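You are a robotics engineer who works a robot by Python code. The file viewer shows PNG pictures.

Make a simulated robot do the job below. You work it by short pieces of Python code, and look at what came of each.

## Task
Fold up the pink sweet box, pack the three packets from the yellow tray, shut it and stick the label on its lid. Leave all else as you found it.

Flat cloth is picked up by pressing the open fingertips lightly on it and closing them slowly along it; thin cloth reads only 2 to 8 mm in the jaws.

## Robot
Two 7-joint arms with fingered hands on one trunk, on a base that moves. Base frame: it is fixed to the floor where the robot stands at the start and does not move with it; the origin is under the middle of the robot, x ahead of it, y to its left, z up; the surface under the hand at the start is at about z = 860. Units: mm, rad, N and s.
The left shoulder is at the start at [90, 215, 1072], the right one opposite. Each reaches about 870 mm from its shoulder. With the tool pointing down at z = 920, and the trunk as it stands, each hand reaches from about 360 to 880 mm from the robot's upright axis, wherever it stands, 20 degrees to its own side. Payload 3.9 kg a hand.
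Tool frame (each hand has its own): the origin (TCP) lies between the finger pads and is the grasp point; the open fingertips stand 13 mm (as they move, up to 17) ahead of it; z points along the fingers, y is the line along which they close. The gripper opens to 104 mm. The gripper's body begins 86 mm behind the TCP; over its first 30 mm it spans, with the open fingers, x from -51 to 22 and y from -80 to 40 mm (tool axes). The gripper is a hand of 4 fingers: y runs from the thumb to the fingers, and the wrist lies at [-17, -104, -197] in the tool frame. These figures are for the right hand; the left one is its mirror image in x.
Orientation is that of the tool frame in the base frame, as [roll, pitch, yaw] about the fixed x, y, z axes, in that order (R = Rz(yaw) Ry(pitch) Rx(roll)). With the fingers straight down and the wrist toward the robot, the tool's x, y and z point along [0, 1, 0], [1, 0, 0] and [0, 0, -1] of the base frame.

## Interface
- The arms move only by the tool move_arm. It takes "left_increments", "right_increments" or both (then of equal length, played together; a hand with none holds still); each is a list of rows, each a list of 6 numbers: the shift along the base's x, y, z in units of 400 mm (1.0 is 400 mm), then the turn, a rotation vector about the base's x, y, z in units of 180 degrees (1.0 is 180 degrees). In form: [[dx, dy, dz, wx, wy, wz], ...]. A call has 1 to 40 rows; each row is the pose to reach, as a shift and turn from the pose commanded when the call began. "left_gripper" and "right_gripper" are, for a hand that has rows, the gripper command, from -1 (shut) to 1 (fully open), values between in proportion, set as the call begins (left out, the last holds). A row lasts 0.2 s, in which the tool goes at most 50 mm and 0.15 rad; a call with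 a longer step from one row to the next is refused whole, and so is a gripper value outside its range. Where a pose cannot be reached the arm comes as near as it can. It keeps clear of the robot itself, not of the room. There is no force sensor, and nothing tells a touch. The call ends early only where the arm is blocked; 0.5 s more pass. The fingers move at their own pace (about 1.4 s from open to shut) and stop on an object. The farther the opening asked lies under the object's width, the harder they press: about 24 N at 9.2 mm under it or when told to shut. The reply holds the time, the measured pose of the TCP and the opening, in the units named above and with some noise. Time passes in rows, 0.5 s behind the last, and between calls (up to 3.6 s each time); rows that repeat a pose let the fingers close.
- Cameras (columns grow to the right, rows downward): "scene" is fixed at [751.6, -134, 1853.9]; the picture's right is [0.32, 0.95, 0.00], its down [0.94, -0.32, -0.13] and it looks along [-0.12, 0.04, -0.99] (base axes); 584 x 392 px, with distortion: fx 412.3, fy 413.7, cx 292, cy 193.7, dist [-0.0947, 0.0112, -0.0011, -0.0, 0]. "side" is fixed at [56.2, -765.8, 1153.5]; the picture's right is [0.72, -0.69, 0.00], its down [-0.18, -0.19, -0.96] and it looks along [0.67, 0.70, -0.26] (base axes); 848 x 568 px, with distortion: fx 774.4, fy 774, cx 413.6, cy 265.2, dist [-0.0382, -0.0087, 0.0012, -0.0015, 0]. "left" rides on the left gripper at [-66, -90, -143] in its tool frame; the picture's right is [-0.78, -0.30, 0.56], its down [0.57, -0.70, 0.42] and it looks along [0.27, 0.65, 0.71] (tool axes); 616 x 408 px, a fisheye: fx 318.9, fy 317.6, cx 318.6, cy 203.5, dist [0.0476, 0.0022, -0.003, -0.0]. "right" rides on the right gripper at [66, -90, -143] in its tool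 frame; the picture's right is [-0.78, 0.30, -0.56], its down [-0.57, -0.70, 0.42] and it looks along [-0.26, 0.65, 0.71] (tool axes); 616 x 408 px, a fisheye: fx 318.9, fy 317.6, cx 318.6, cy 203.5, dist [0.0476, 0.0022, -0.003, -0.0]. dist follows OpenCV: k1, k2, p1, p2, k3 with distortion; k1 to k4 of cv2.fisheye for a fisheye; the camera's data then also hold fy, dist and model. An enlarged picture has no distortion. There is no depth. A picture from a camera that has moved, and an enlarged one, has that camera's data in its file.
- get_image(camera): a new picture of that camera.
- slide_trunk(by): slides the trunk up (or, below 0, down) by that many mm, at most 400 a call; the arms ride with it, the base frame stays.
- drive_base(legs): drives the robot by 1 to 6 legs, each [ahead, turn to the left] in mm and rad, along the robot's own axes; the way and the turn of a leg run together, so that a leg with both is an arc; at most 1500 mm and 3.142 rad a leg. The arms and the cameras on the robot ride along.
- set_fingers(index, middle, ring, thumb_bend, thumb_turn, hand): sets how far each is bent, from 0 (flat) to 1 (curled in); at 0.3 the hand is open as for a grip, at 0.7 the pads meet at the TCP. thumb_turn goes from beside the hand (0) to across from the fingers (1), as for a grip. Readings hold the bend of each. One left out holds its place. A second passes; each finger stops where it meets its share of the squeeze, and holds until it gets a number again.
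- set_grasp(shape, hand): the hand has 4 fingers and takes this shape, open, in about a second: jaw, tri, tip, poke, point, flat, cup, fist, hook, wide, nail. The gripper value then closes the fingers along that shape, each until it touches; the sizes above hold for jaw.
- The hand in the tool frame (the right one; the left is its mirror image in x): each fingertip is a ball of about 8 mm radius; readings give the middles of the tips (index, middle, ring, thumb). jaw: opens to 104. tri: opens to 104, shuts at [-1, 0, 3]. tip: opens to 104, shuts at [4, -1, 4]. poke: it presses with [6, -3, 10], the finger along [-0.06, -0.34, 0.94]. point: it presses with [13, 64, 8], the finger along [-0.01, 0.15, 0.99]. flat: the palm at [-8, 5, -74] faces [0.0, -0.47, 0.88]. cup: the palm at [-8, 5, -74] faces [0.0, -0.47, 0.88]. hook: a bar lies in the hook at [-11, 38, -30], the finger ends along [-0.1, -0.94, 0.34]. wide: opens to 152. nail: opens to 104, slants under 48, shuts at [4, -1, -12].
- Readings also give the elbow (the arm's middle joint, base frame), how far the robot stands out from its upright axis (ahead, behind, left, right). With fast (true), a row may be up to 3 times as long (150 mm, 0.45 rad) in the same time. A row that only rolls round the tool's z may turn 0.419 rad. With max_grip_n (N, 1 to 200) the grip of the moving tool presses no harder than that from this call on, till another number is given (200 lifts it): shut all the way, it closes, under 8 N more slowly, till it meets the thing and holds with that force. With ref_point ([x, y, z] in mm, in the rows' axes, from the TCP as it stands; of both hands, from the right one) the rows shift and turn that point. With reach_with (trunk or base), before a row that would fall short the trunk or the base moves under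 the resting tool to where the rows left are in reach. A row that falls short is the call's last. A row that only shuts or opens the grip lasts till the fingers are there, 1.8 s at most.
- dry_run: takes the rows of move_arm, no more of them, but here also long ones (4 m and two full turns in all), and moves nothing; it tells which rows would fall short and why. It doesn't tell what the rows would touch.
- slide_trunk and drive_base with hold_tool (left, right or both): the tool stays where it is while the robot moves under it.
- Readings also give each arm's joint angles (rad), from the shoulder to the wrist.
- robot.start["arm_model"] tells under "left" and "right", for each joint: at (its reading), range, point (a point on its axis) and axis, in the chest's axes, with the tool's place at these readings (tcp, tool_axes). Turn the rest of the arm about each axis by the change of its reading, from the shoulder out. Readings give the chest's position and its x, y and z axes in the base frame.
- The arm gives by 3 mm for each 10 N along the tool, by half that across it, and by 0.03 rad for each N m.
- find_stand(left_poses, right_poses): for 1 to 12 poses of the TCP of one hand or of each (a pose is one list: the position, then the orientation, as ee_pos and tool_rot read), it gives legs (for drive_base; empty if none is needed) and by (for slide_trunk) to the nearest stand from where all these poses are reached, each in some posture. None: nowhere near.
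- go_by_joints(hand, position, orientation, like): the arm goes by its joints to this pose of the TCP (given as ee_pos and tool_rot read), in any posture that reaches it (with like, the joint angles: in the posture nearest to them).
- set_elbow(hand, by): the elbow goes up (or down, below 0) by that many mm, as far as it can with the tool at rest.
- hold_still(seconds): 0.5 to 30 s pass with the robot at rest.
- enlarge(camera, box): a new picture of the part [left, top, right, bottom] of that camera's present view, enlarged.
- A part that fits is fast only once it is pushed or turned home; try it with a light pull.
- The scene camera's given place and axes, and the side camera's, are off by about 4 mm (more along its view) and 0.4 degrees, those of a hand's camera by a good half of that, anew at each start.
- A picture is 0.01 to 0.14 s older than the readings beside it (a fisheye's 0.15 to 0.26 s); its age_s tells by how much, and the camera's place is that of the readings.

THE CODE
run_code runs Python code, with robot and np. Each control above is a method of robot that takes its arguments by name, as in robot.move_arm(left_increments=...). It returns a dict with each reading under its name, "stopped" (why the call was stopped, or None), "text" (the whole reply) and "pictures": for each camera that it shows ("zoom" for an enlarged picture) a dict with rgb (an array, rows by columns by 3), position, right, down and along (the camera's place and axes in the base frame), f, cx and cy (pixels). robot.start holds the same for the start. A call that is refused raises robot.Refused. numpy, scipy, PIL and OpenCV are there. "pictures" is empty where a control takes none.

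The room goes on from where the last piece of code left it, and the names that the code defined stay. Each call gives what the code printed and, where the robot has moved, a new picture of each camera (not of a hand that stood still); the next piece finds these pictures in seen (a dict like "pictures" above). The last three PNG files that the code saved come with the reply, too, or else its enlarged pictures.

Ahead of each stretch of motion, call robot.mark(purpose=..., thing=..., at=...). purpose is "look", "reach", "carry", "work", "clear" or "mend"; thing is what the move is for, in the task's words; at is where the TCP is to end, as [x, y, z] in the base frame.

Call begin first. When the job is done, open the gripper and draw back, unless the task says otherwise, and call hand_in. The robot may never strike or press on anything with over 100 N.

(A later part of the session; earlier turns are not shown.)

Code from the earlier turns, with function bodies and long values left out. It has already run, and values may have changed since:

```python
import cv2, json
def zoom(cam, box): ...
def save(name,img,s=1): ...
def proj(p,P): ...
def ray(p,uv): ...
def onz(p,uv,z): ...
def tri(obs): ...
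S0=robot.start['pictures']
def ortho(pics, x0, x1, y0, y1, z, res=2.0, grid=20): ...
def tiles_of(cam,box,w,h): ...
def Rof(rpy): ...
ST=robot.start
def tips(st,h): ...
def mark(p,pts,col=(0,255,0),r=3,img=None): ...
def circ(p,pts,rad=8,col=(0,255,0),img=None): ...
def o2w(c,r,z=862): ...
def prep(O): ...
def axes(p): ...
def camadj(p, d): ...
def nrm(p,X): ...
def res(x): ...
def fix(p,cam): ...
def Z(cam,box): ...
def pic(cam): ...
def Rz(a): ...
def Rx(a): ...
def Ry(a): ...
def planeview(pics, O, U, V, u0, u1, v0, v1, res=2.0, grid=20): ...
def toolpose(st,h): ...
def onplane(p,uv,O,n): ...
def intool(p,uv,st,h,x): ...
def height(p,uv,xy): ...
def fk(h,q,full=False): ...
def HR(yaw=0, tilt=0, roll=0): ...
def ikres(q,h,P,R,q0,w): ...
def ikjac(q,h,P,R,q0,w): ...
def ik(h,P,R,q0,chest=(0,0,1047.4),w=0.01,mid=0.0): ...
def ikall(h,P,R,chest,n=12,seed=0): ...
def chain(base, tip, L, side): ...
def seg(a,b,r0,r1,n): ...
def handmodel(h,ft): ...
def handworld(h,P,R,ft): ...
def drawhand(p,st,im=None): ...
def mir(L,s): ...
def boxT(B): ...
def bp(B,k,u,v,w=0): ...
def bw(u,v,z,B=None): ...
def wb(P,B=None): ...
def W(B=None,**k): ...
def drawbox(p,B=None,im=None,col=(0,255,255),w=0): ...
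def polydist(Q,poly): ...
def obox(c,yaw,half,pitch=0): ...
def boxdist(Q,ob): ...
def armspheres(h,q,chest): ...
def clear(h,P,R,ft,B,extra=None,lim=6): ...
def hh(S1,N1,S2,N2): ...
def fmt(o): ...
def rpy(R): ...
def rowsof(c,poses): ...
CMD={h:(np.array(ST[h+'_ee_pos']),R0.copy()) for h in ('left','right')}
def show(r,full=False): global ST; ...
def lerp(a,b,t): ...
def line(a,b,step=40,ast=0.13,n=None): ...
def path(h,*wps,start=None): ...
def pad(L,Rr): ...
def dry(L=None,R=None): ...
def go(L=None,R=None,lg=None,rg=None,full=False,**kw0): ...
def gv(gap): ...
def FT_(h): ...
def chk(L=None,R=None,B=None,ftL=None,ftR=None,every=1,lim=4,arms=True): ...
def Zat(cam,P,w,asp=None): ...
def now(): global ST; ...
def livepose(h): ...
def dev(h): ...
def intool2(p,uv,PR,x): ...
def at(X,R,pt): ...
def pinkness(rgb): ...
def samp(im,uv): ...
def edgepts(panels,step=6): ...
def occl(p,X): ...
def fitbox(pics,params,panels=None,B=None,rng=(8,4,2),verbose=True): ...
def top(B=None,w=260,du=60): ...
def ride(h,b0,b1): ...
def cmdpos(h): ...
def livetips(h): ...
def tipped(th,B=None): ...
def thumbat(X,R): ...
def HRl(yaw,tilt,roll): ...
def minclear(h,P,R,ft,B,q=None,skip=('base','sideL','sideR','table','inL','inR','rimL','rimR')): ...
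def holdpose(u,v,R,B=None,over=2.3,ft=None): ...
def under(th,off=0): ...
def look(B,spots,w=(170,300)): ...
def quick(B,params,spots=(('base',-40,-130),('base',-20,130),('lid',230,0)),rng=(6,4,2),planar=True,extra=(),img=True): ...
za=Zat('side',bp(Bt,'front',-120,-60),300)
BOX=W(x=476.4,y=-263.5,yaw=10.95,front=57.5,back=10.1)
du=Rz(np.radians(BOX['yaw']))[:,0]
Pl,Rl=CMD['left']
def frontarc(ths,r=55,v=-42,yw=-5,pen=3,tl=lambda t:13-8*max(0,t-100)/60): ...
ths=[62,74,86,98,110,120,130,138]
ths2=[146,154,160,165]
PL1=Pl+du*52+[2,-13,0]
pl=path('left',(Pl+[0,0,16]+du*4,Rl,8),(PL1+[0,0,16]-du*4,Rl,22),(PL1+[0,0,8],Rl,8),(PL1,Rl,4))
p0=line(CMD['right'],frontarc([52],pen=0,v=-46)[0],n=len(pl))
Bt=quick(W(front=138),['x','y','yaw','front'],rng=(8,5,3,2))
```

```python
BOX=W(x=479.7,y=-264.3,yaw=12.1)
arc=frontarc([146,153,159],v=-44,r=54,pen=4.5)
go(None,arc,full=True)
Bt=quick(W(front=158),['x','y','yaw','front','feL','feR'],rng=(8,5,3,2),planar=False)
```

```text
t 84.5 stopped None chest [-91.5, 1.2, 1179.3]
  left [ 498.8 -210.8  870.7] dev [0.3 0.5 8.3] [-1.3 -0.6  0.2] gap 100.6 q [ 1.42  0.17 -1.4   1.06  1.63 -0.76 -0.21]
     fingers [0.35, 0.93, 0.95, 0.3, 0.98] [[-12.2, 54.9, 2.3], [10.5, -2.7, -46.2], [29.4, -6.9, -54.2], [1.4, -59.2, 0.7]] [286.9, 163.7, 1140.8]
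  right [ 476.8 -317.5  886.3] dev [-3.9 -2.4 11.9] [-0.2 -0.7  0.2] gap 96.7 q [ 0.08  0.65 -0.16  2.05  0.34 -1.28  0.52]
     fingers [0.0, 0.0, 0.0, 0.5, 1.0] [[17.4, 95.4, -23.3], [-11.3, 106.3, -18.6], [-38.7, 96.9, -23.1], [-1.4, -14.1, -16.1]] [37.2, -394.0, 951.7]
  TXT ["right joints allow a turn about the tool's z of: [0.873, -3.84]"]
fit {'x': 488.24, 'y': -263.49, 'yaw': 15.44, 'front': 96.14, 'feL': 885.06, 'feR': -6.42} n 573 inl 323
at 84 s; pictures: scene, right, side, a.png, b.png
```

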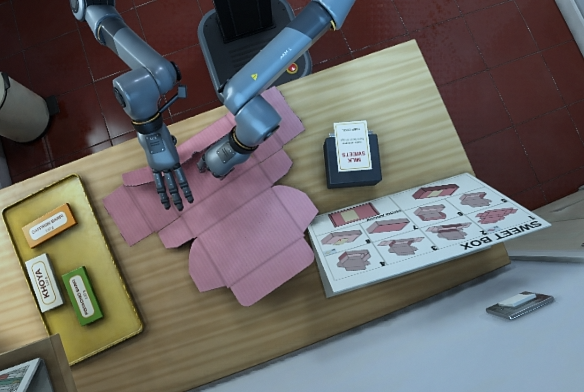

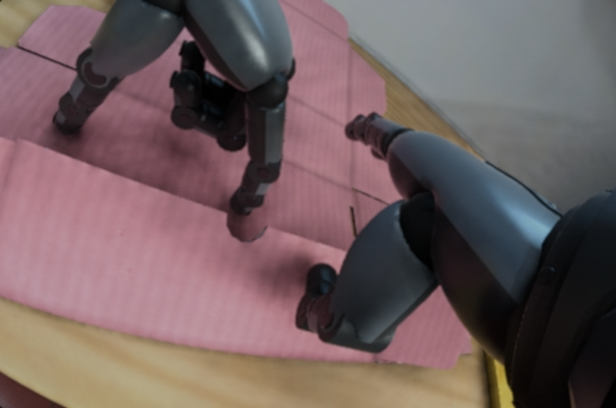

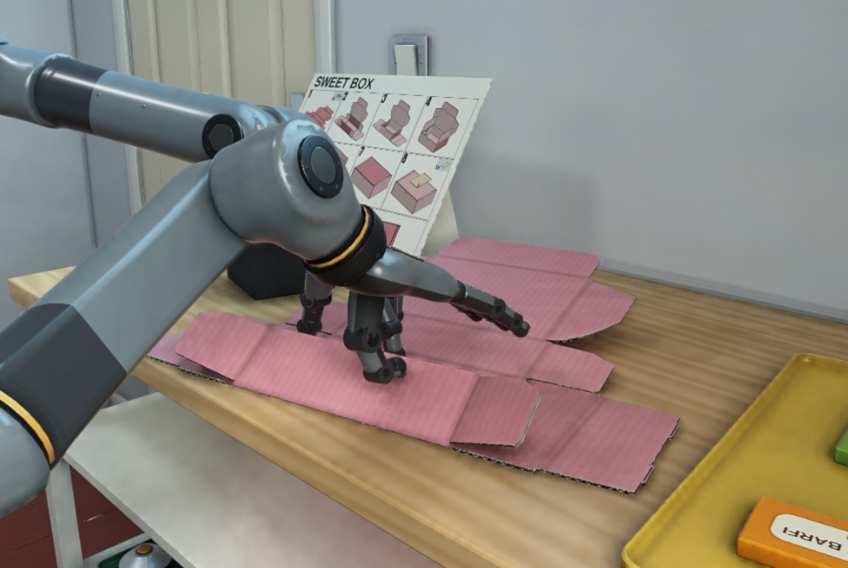

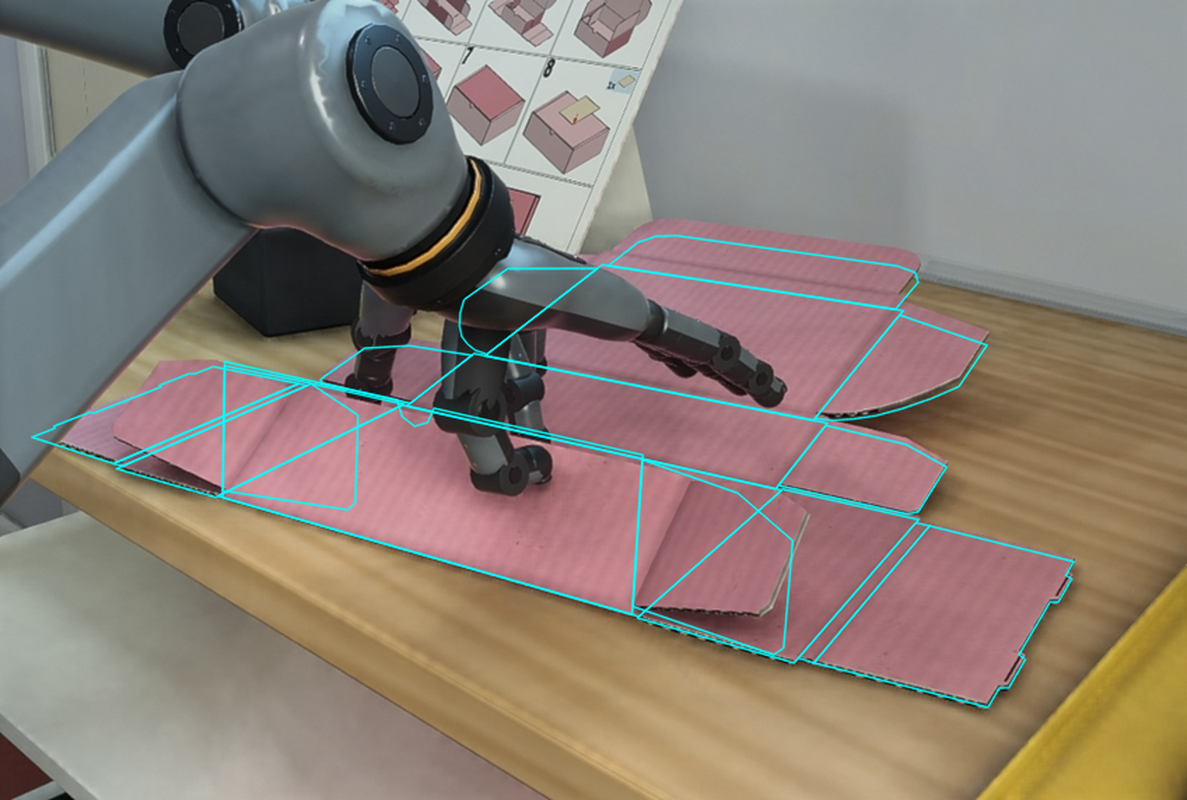

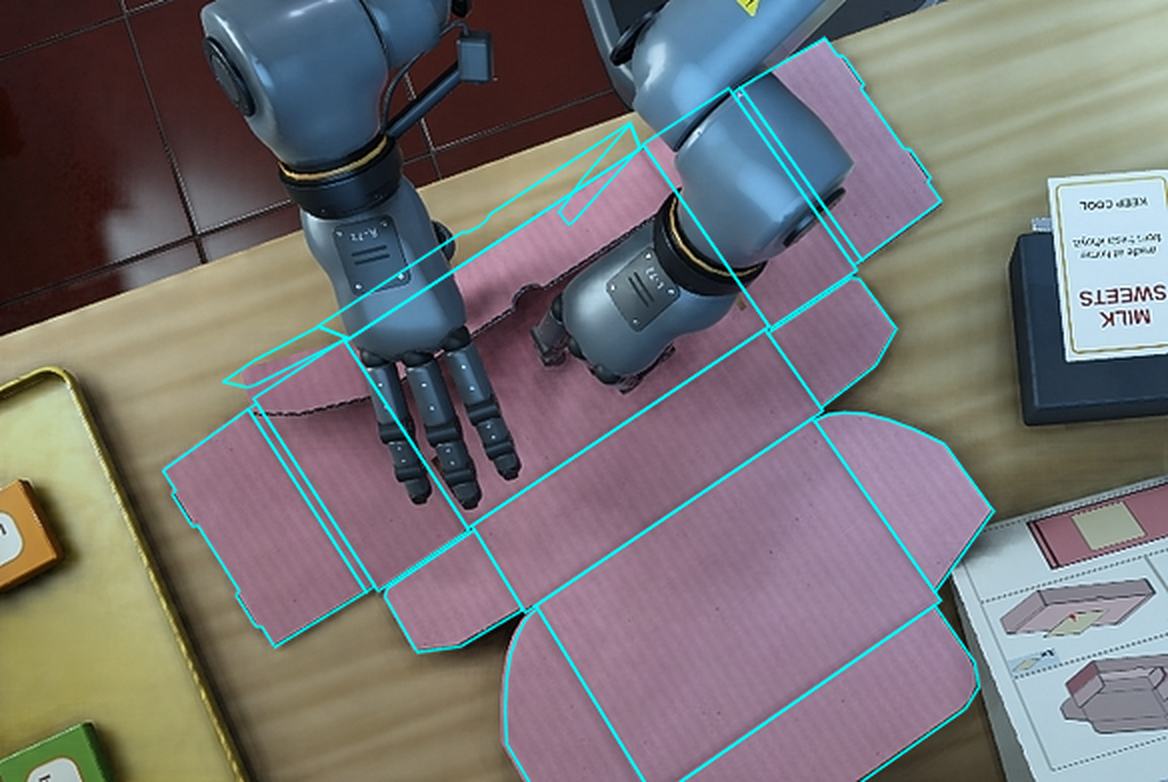

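```python
BOX=W(x=488.2,y=-263.5,yaw=15.4,front=140)
arc=frontarc([138,128,116,104,92,80,68,60],v=-42,r=53,pen=0)
robot.mark(purpose='clear',thing='front wall of the pink sweet box',at=arc[-1][0].round().tolist())
go(None,arc,full=True)
Bt=quick(W(front=72),['x','y','yaw','front','back','feR'],rng=(10,6,3,2))
zc=Z('scene',[295,160,555,310]);save('c.png',np.hstack([zc['rgb'],cv2.resize(S0['scene']['rgb'][160:310,295:555],(584,337))[:1].repeat(391,0)*0])[:,:584])
a=cv2.cvtColor(S0['scene']['rgb'],cv2.COLOR_RGB2GRAY)[185:270,380:540].astype(np.float32);b=cv2.cvtColor(pic('scene')['rgb'],cv2.COLOR_RGB2GRAY)[185:270,380:540].astype(np.float32)
print('card shift px',cv2.phaseCorrelate(a,b))
```

```text
t 86.4 stopped None chest [-87.4, 0.5, 1179.9]
  left [ 500.5 -212.7  871.3] dev [ 2.  -1.4  8.9] [-1.6 -0.2 -0.2] gap 100.9 q [ 1.42  0.17 -1.4   1.07  1.63 -0.76 -0.22]
     fingers [0.35, 0.93, 0.95, 0.29, 0.98] [[-12.5, 54.2, 2.5], [10.5, -2.7, -46.2], [29.4, -6.9, -54.2], [0.5, -61.2, 0.9]] [283.3, 163.0, 1140.4]
  right [ 412.5 -335.9  893.1] dev [ 0.1 -0.3 -0.2] [-0.3  0.  -0. ] gap 97.8 q [-0.25  0.64 -0.04  2.3   0.26 -1.13  0.5 ]
     fingers [0.0, 0.0, 0.0, 0.5, 1.0] [[17.4, 95.4, -23.3], [-11.3, 106.3, -18.6], [-38.7, 96.9, -23.1], [0.8, -15.7, -12.1]] [-60.8, -396.2, 950.5]
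  TXT ["right joints allow a turn about the tool's z of: [1.745, -4.014]"]
fit {'x': 489.12, 'y': -263.36, 'yaw': 15.21, 'front': 73.48, 'back': 12.44, 'feR': -7.56} n 610 inl 468
card shift px ((0.05080184732034354, 0.03096045794625013), 0.9920407962136798)
at 86 s; pictures: scene, right, side, a.png, b.png, c.png
```

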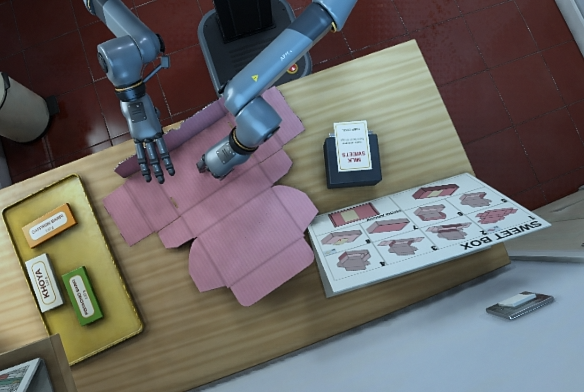

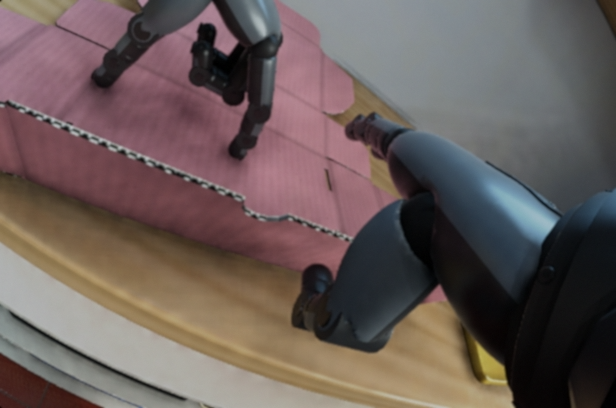

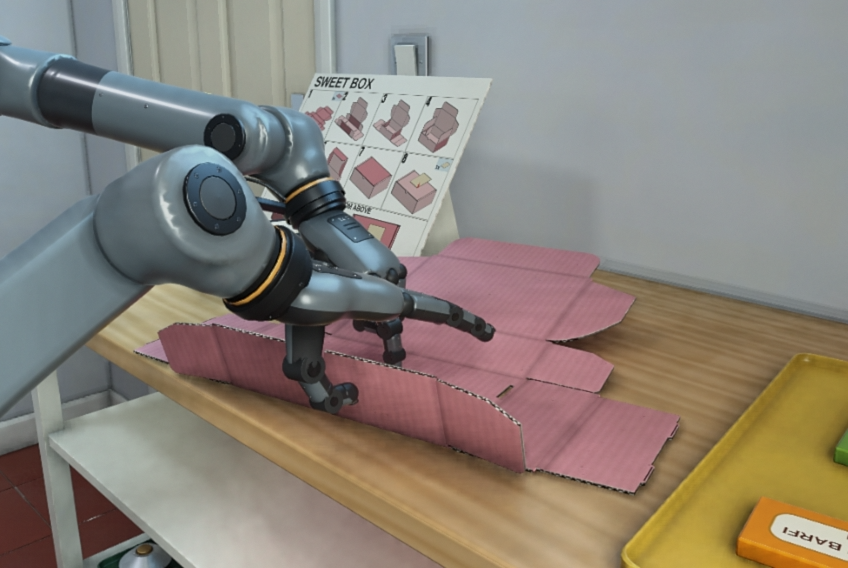

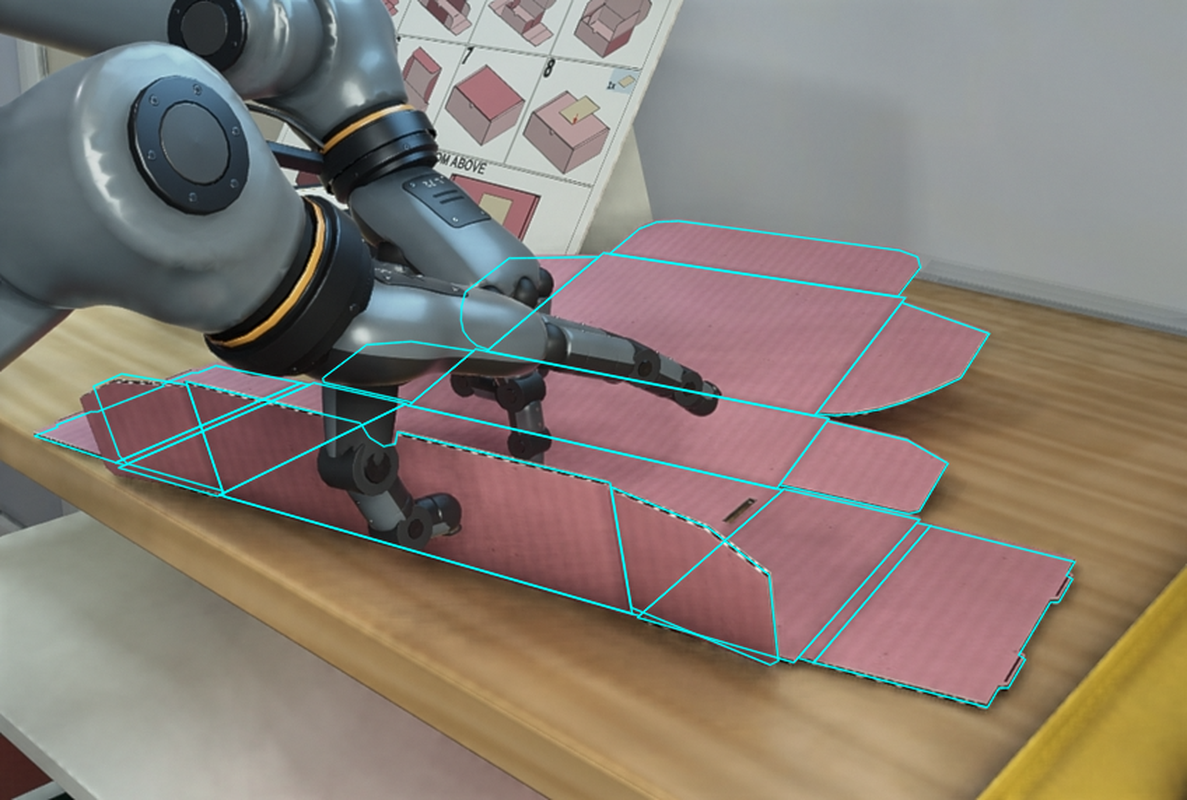

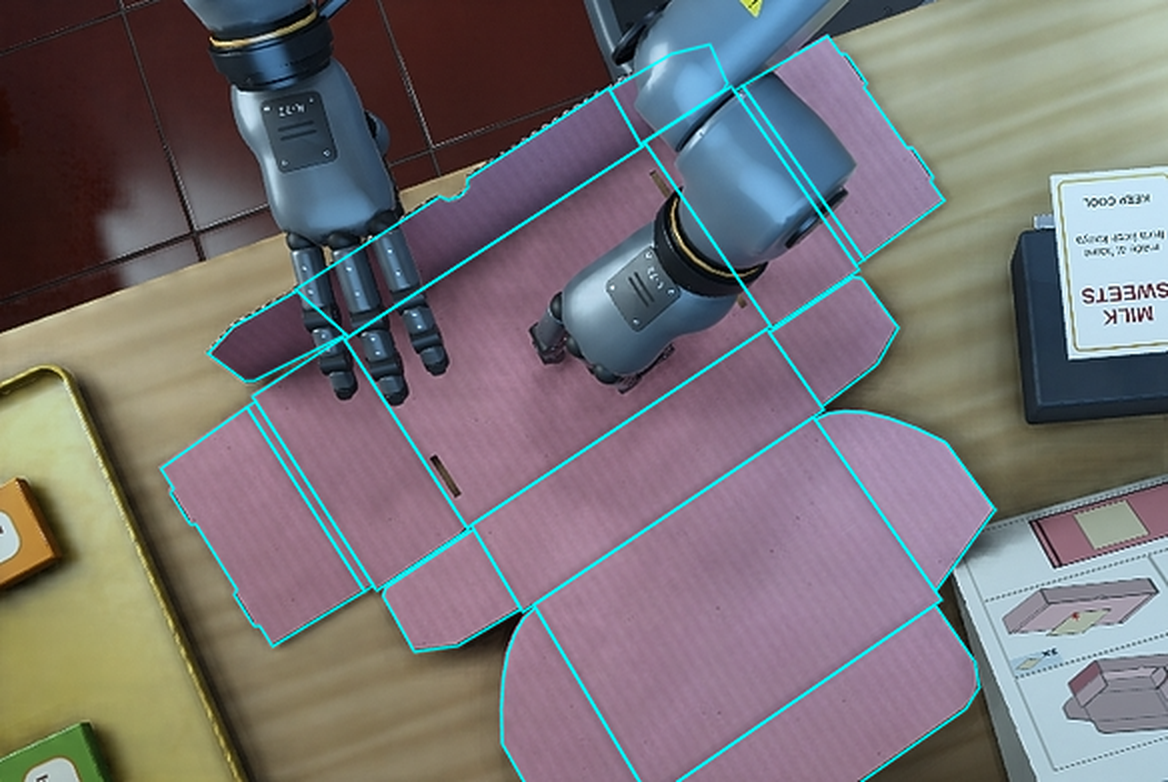

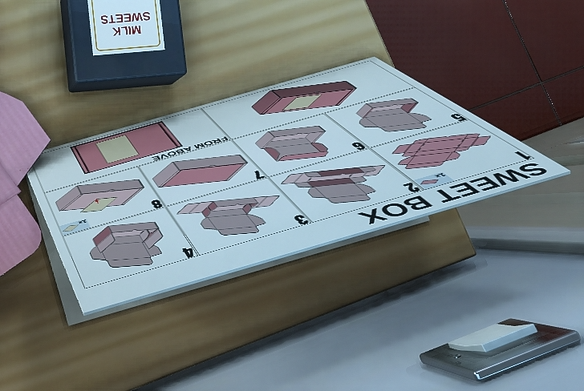

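```python
BOX=W(x=489.1,y=-263.4,yaw=15.2,front=73.5,back=12.4,feR=-7.6,feL=-7.6)
HOLD=np.array([[-12.3,54.0,2.8],[10.5,-2.7,-46.2],[29.4,-6.9,-54.2],[0.6,-60.5,0.9]]);MID=(HOLD[0]+HOLD[3])/2
B2=W(x=414,y=-250,yaw=1.4,back=10)
def hook(B,u,v=-47,z=876): return at(bw(u,v,z,B),HRl(B['yaw']-83.6,0.5,0),MID)
def mixB(A,Bq,t): return {k:A.get(k,0)*(1-t)+Bq.get(k,0)*t for k in set(A)|set(Bq)}
Pl,Rl=CMD['left']
pl=path('left',(Pl+[0,0,16],Rl,8));pl+=[pl[-1]]
pl+=path('left',(*hook(BOX,-45,z=880),35),(*hook(BOX,-66),10),start=pl[-1]);n0=len(pl)
ts=np.r_[0,0.05,np.linspace(0.15,0.95,7),1];Bs=[BOX]*n0+[mixB(BOX,B2,t) for t in ts]
pl+=[hook(b,-69.3) for b in Bs[n0:]]
pr=path('right',(CMD['right'][0]+[-14,-18,32],HR(0,10),40),(*thumbat([420,-430,975],HR(25,13)),45),(*thumbat([500,-480,975],HR(50,13)),30))
chk(pl,pr,B=Bs,ftL=HOLD,lim=3,every=2);dry(pl,pr)
```

```text
0  |L indextip/base:-4 indextip/table:-1 thumbtip/base:-0 index/base:1 thumbtip/sideL:3 thumbtip/table:3 |R  
2  |L  |R  
4  |L  |R  
6  |L  |R  
8  |L  |R  
10  |L thumbtip/front:-1 indextip/front:-1 thumb/front:0 index/front:1 |R  
12  |L thumbtip/front:-1 indextip/front:-1 thumb/front:0 index/front:1 |R  
14  |L thumbtip/front:-1 indextip/front:-1 thumb/front:0 index/front:1 |R  
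16  |L thumbtip/front:-1 indextip/front:-1 thumb/front:0 index/front:1 |R  
18  |L thumbtip/front:-1 indextip/front:-1 thumb/front:0 index/front:1 |R  
19  |L thumbtip/front:-1 indextip/front:-1 thumb/front:0 index/front:1 |R  
q end [ 1.52  0.1  -1.56  1.42  1.32 -0.65  0.3 ] [ 0.46  0.95  0.19  1.3   1.56 -1.51 -0.95]
DRY ['every row is in reach']
at 86 s; pictures: scene, side
```

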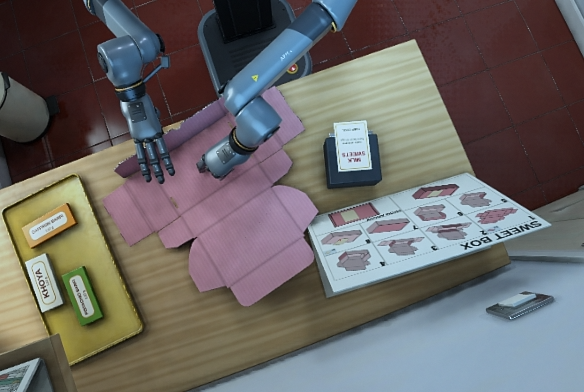

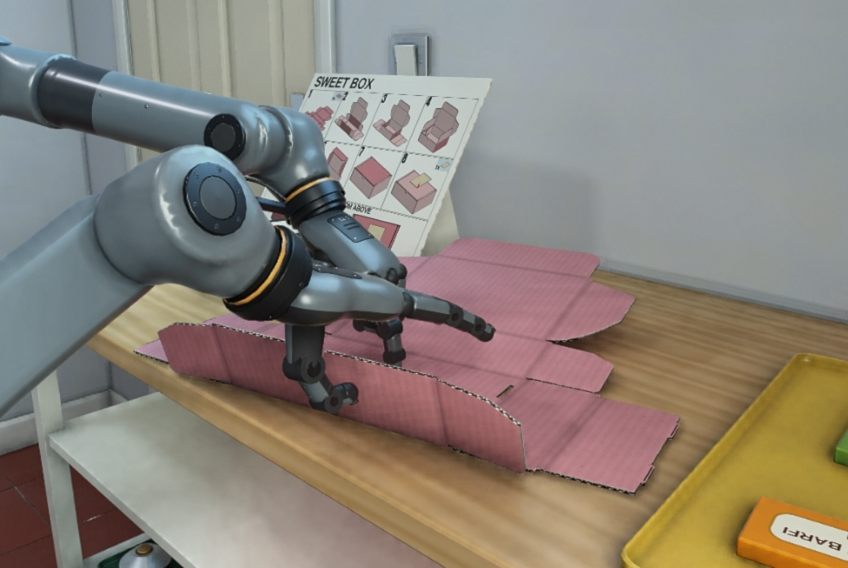

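```python
robot.mark(purpose='mend',thing='pink sweet box, pulled square to the table edge',at=pl[-1][0].round().tolist())
go(pl,pr,full=True)
Bt=quick(B2,['x','y','yaw','pitch','z','front','back','feR'],rng=(6,4,2))
```

```text
t 91.4 stopped None chest [-86.8, -0.5, 1178.1]
  left [ 351.2 -301.5  878. ] dev [-0.9 -0.4  0.1] [0.  0.3 0.1] gap 94.7 q [ 1.54  0.11 -1.57  1.44  1.33 -0.63  0.32]
     fingers [0.38, 0.93, 0.95, 0.3, 0.98] [[-10.5, 49.4, 3.1], [10.5, -2.7, -46.2], [29.4, -6.9, -54.2], [1.3, -59.6, 1.1]] [281.9, 139.0, 1163.3]
  right [ 511.  -467.5  965.5] dev [-1.5 -0.9 -0.4] [ 0.1  0.1 -0.3] gap 97.8 q [ 0.43  1.02  0.13  1.31  1.64 -1.45 -0.94]
     fingers [0.0, 0.0, 0.0, 0.5, 1.0] [[17.4, 95.4, -23.3], [-11.3, 106.3, -18.6], [-38.7, 96.9, -23.1], [0.8, -15.7, -12.1]] [107.0, -460.8, 1061.5]
  TXT ["left joints allow a turn about the tool's z of: [0.698, -1.396]", "right joints allow a turn about the tool's z of: [4.014, -0.873]"]
fit {'x': 415.09, 'y': -251.07, 'yaw': 1.64, 'pitch': -0.21, 'z': 861.44, 'front': 69.88, 'back': 9.06, 'feR': -7.23} n 535 inl 415
at 91 s; pictures: scene, right, left, side, a.png, b.png
```

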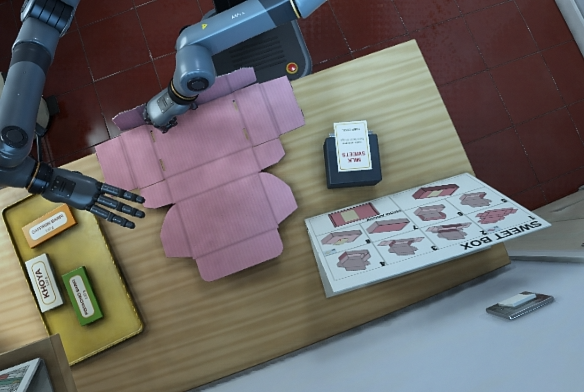

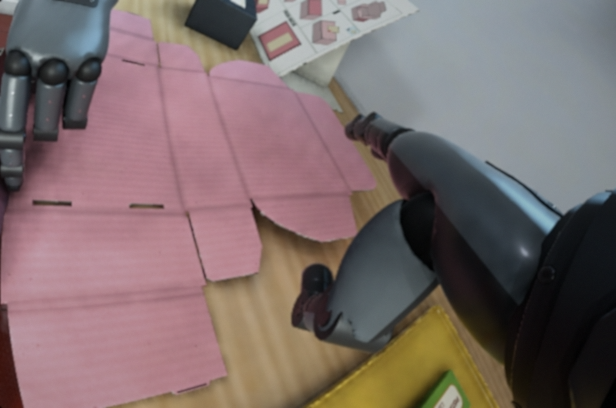

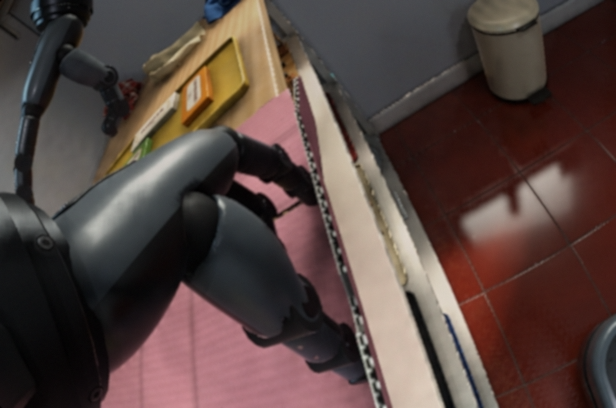

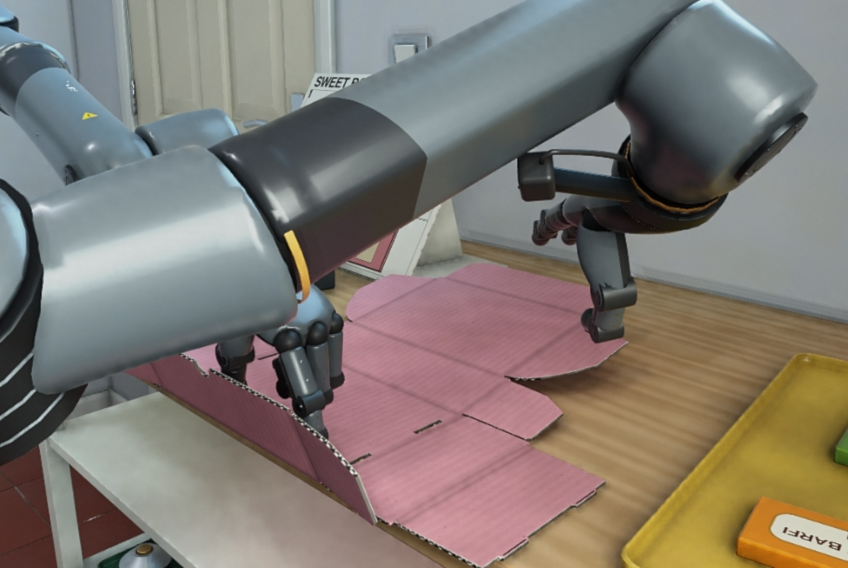

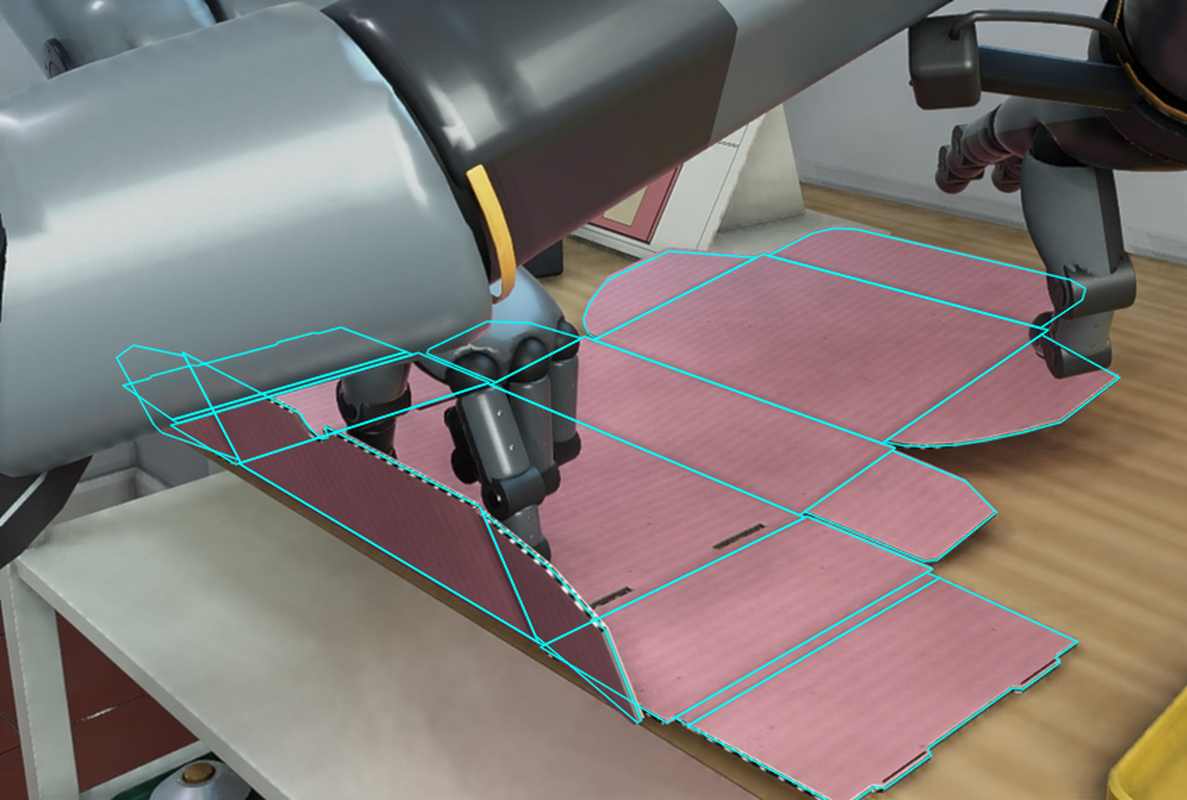

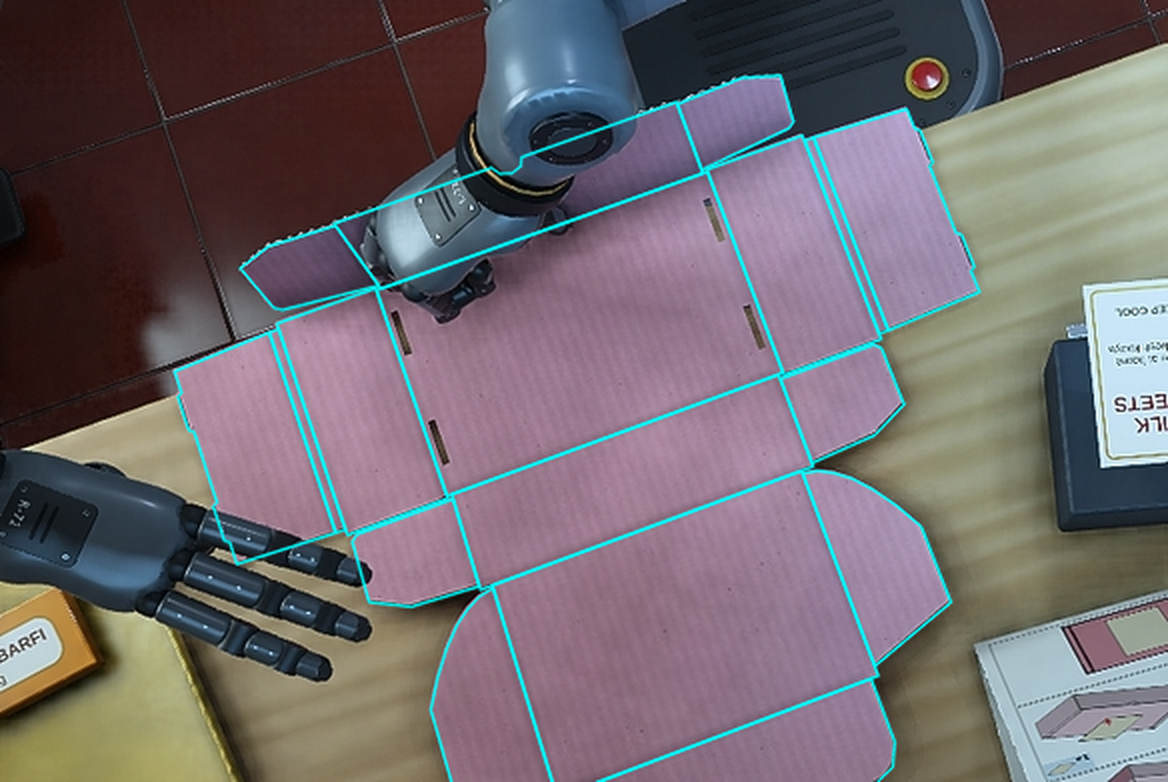

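```python
BOX=W(x=415.1,y=-251.1,yaw=1.64,front=71,back=9.1,feR=-7.3,feL=-7.3)
def bend(e): return e if e<10 else 10+(e-10)/0.44
def liftstate(th):
    u=np.interp(th,[9,22,40,60,80,100],[217,212,188,171,166,165]);v=np.interp(th,[9,22,40,60,80,100],[-152,-150,-137,-126,-122,-121])
    e=max(0,th-13) if th<39.5 else 10+0.44*(th-10);F=(13*e+54*np.cos(np.radians(th)))/(u-74)*(th>10)
    lid=bend(max(0,F*(u-143)-28*np.cos(np.radians(th)))/12);wg=bend(F*(-v-105.3)/7.8)
    B=W(back=th,lid=lid,wingR=wg);X=bp(B,'wingR',u,v,-9.9)
    rot=np.interp(th,[9,20,100],[0,10,88]);yw=np.interp(th,[9,25,100],[60,62,100])
    R=Rz(np.radians(B['yaw']))@Ry(-np.radians(rot))@HR(yw,13)
    return B,thumbat(X,R)
def holdat(u,v,over=9.0,roll=0,B=None,dy=0):
    B=B or BOX;R=HRl(B['yaw']-83.6+dy,-0.2,roll);return at(bw(u,v,870.8-over,B),R,MID)
PH=holdat(-12,42,roll=4)
pl=path('left',(*holdat(-45,-10,-9),30),(*holdat(-12,42,-7,4),30),(*holdat(-12,42,1,4),8),(*PH,4))
Rw=HR(61.6,13);X0=bw(217,-152,870.0)
dirw=Rw[:,1]*[1,1,0];dirw/=np.linalg.norm(dirw)
pr=path('right',(*thumbat(X0-dirw*30+[0,0,35],Rw),35),(*thumbat(X0-dirw*28+[0,0,2],Rw),12),(*thumbat(X0-dirw*14+[0,0,.3],Rw),8),(*thumbat(X0,Rw),7))
ths=np.r_[13,18,np.arange(24,97,6)];L_=[liftstate(t) for t in ths];arc=[l[1] for l in L_]
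print(len(pl),len(pr));pl,pr=pad(pl,pr)
chk(pl,pr+arc,B=[BOX]*len(pr)+[l[0] for l in L_],ftL=HOLD*[1,1,1]+[[0,0,-11],[0,0,0],[0,0,0],[0,0,-11]],lim=5,every=2);dry(pl,pr+arc)
```

```text
8 13
0  |L  |R  
2  |L  |R  
4  |L  |R IK!18,0.05  
6  |L indextip/base:5 |R IK!21,0.05 thumbtip/wingR:3 
8  |L indextip/base:1 thumbtip/base:3 indextip/table:4 |R IK!23,0.06 ringtip/tuck:2 thumbtip/table:2 middletip/lid:2 thumb/table:3 thumbtip/wingR:3 middletip/tuck:4 ring/tuck:5 thumb/wingR:5 
10  |L indextip/base:1 thumbtip/base:3 indextip/table:4 |R IK!23,0.06 ringtip/tuck:-0 middletip/lid:0 thumb/wingR:0 middletip/tuck:0 thumbtip/table:1 thumb/table:2 ring/tuck:3 thumbtip/wingR:4 middle/lid:4 middle/tuck:5 
12  |L indextip/base:1 thumbtip/base:3 indextip/table:4 |R IK!24,0.06 thumb/wingR:-4 ringtip/tuck:-1 middletip/tuck:-1 middletip/lid:-0 thumbtip/table:1 ring/tuck:2 thumb/table:2 middle/lid:3 middle/tuck:3 thumbtip/wingR:5 
14  |L indextip/base:1 thumbtip/base:3 indextip/table:4 |R IK!4,0.01 thumb/wingR:-7 ringtip/tuck:1 thumbtip/wingR:1 middletip/lid:2 middletip/tuck:2 ring/tuck:4 
16  |L indextip/base:1 thumbtip/base:3 indextip/table:4 |R thumb/wingR:-5 ringtip/tuck:-4 ringtip/lid:-3 ring/tuck:-1 ring/lid:-1 middletip/lid:0 thumbtip/wingR:1 middle/lid:4 
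18  |L indextip/base:1 thumbtip/base:3 indextip/table:4 |R thumb/wingR:-4 ringtip/lid:-3 ring/lid:0 thumbtip/wingR:1 middletip/lid:3 
20  |L indextip/base:1 thumbtip/base:3 indextip/table:4 |R thumb/wingR:-4 ringtip/lid:-2 thumbtip/wingR:1 ring/lid:1 middletip/lid:5 
22  |L indextip/base:1 thumbtip/base:3 indextip/table:4 |R thumb/wingR:-5 ringtip/lid:0 thumbtip/wingR:1 ring/lid:3 
24  |L indextip/base:1 thumbtip/base:3 indextip/table:4 |R thumb/wingR:-6 thumbtip/wingR:1 ringtip/lid:2 ring/lid:4 
26  |L indextip/base:1 thumbtip/base:3 indextip/table:4 |R thumb/wingR:-6 thumbtip/wingR:1 ringtip/lid:5 | HH (10, 'ring', 'middletip')
27  |L wrist/wingL:-14 wrist/lid:-5 wrist/tuck:-1 indextip/base:1 thumbtip/base:3 indextip/table:4 |R thumb/wingR:-6 thumbtip/wingR:1 | HH (2, 'ring', 'middletip')
q end [ 1.49  0.35 -1.62  1.58  1.3  -0.59  0.21] [-0.05  0.62  0.39  1.83  1.85 -1.2  -2.65]
DRY ['right hand would fall short: row 4, 5, 6, 7, 8, 9, 10, 11, 12, 13, 14, 15 (row 4: the arm is stretched; short by 7.0 mm and 0.0 rad; another posture of the arm reaches the last pose; with reach_with the robot looks for a place from which the rows are in reach)']
at 91 s; pictures: scene, side
```

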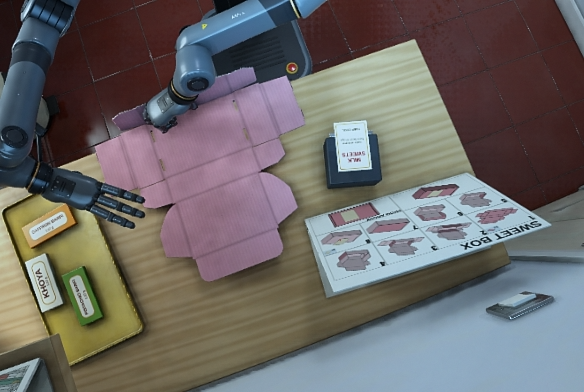

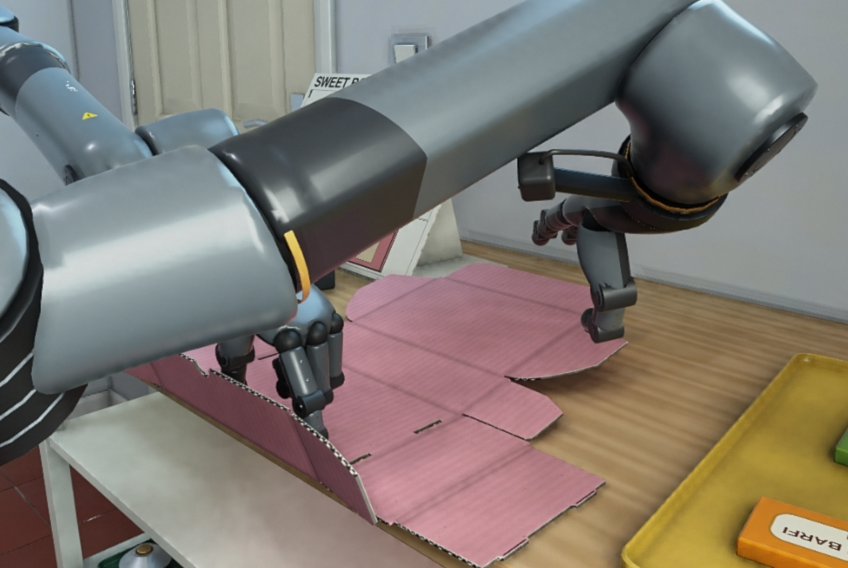

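```python
def Rlift(rot,yw,tl=10): return Rz(np.radians(BOX['yaw']))@Ry(-np.radians(rot))@HR(yw,tl)
def liftstate(th):
    u=np.interp(th,[9,22,40,60,80,100],[216,208,185,170,166,165]);v=np.interp(th,[9,22,40,60,80,100],[-154,-152,-139,-129,-126,-125])
    e=max(0,th-13) if th<39.5 else 10+0.44*(th-10);F=(13*e+54*np.cos(np.radians(th)))/(u-74)*(th>10)
    lid=bend(max(0,F*(u-143)-28*np.cos(np.radians(th)))/12);wg=bend(F*(-v-105.3)/7.8)
    B=W(back=th,lid=lid,wingR=wg);X=bp(B,'wingR',u,v,-9.9)
    rot=np.interp(th,[9,13,24,42,88],[15,19,35,56,90]);yw=np.interp(th,[9,25,88],[58,62,97])
    return B,thumbat(X,Rlift(rot,yw))
PH=holdat(-14,48,roll=6)
pl=path('left',(*holdat(-45,-10,-9),30),(*holdat(-14,48,-7,6),30),(*holdat(-14,48,1,6),8),(*PH,4))
Rw=Rlift(15,58);X0=bw(216,-154,871.8)
dirw=Rz(np.radians(60))[:,0]
pr=path('right',(*thumbat(X0-dirw*30+[0,0,35],Rw),35),(*thumbat(X0-dirw*26+[0,0,2],Rw),12),(*thumbat(X0-dirw*13+[0,0,.3],Rw),8),(*thumbat(X0,Rw),7))
ths=np.r_[13,17,21,np.arange(26,89,6.2)];L_=[liftstate(t) for t in ths];arc=[l[1] for l in L_]
print(len(pl),len(pr));pl,pr=pad(pl,pr)
chk(pl,pr+arc,B=[BOX]*len(pr)+[l[0] for l in L_],ftL=HOLD+[[0,0,-15],[0,0,0],[0,0,0],[0,0,-15]],lim=5,every=2);dry(pl,pr+arc)
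```

```text
8 12
0  |L  |R  
2  |L  |R  
4  |L  |R  
6  |L  |R thumbtip/wingR:4 
8  |L indextip/base:4 |R thumbtip/wingR:2 thumbtip/table:4 thumb/table:4 thumb/wingR:4 
10  |L indextip/base:4 |R thumb/wingR:-1 thumbtip/wingR:2 thumbtip/table:3 thumb/table:3 
12  |L indextip/base:4 |R thumb/wingR:-4 thumbtip/wingR:1 
14  |L indextip/base:4 |R thumb/wingR:-3 thumbtip/wingR:1 
16  |L indextip/base:4 |R thumb/wingR:-1 thumbtip/wingR:1 
18  |L indextip/base:4 |R thumb/wingR:-0 thumbtip/wingR:1 
20  |L indextip/base:4 |R thumb/wingR:-0 thumbtip/wingR:1 
22  |L indextip/base:4 |R thumb/wingR:-1 thumbtip/wingR:1 
24  |L indextip/base:4 |R thumb/wingR:-2 thumbtip/wingR:1 
25  |L indextip/base:4 |R thumb/wingR:-2 thumbtip/wingR:1 | HH (18, 'ring', 'middletip')
q end [ 1.49  0.38 -1.64  1.63  1.21 -0.59  0.28] [-0.03  0.51  0.43  1.81  1.81 -1.19 -2.75]
DRY ['every row is in reach']
at 91 s; pictures: scene, side
```

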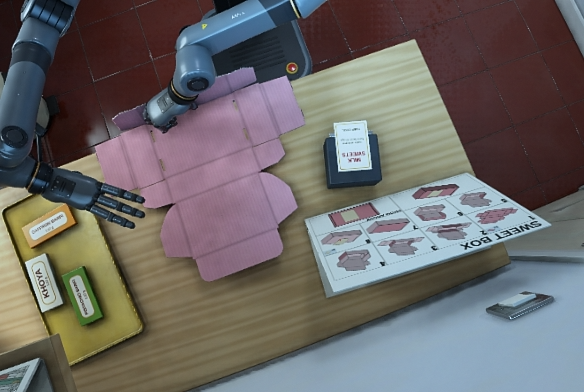

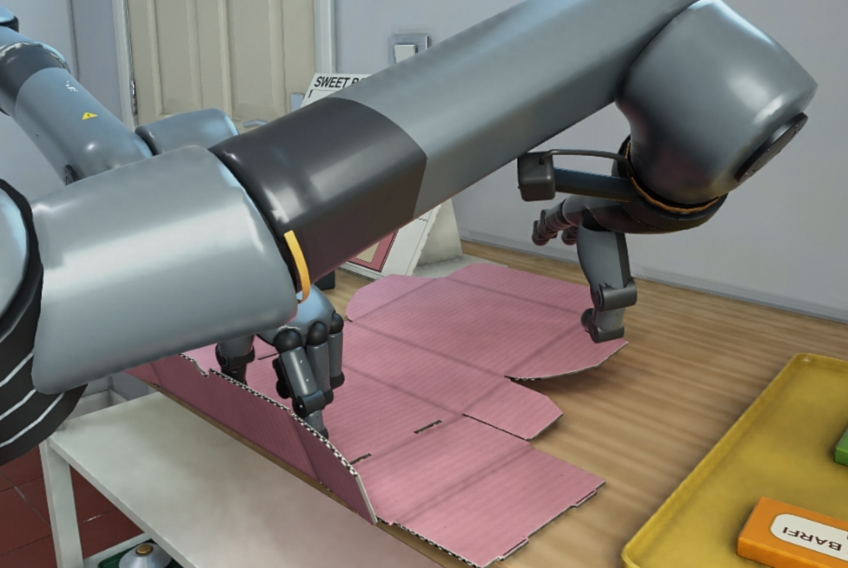

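```python
import inspect
print(BOX)
print({k:(v if k in('time',) else None) for k,v in ST.items()}.keys())
print(len(pl),len(pr),len(arc))
a=pic('scene'); b=pic('side')
save('a.png',a['rgb'],2); save('b.png',b['rgb'],1)
```

```text
{'x': 415.1, 'y': -251.1, 'yaw': 1.64, 'z': 861.5, 'front': 71, 'back': 9.1, 'lid': -0.4282349804885411, 'tuck': 0.0, 'feL': -7.3, 'beL': 0.0, 'sideL': 0.0, 'rimL': 0.0, 'inL': 0.0, 'wingL': 0.0, 'feR': -7.3, 'beR': 0.0, 'sideR': 0.0, 'rimR': 0.0, 'inR': 0.0, 'wingR': 0.0}
dict_keys(['stopped', 'text', 't', 'left_ee_pos', 'left_tool_rot', 'left_finger_gap', 'left_shape', 'left_bend', 'left_fingertips', 'left_joint angles', 'left_elbow', 'right_ee_pos', 'right_tool_rot', 'right_finger_gap', 'right_shape', 'right_bend', 'right_fingertips', 'right_joint angles', 'right_elbow', "left joints allow a turn about the tool's z of", "right joints allow a turn about the tool's z of", 'trunk travel left (down, up)', 'robot x, y, heading', 'stands out', 'chest position', 'chest axes', 'pictures'])
12 12 14
at 91 s; pictures: a.png, b.png
```

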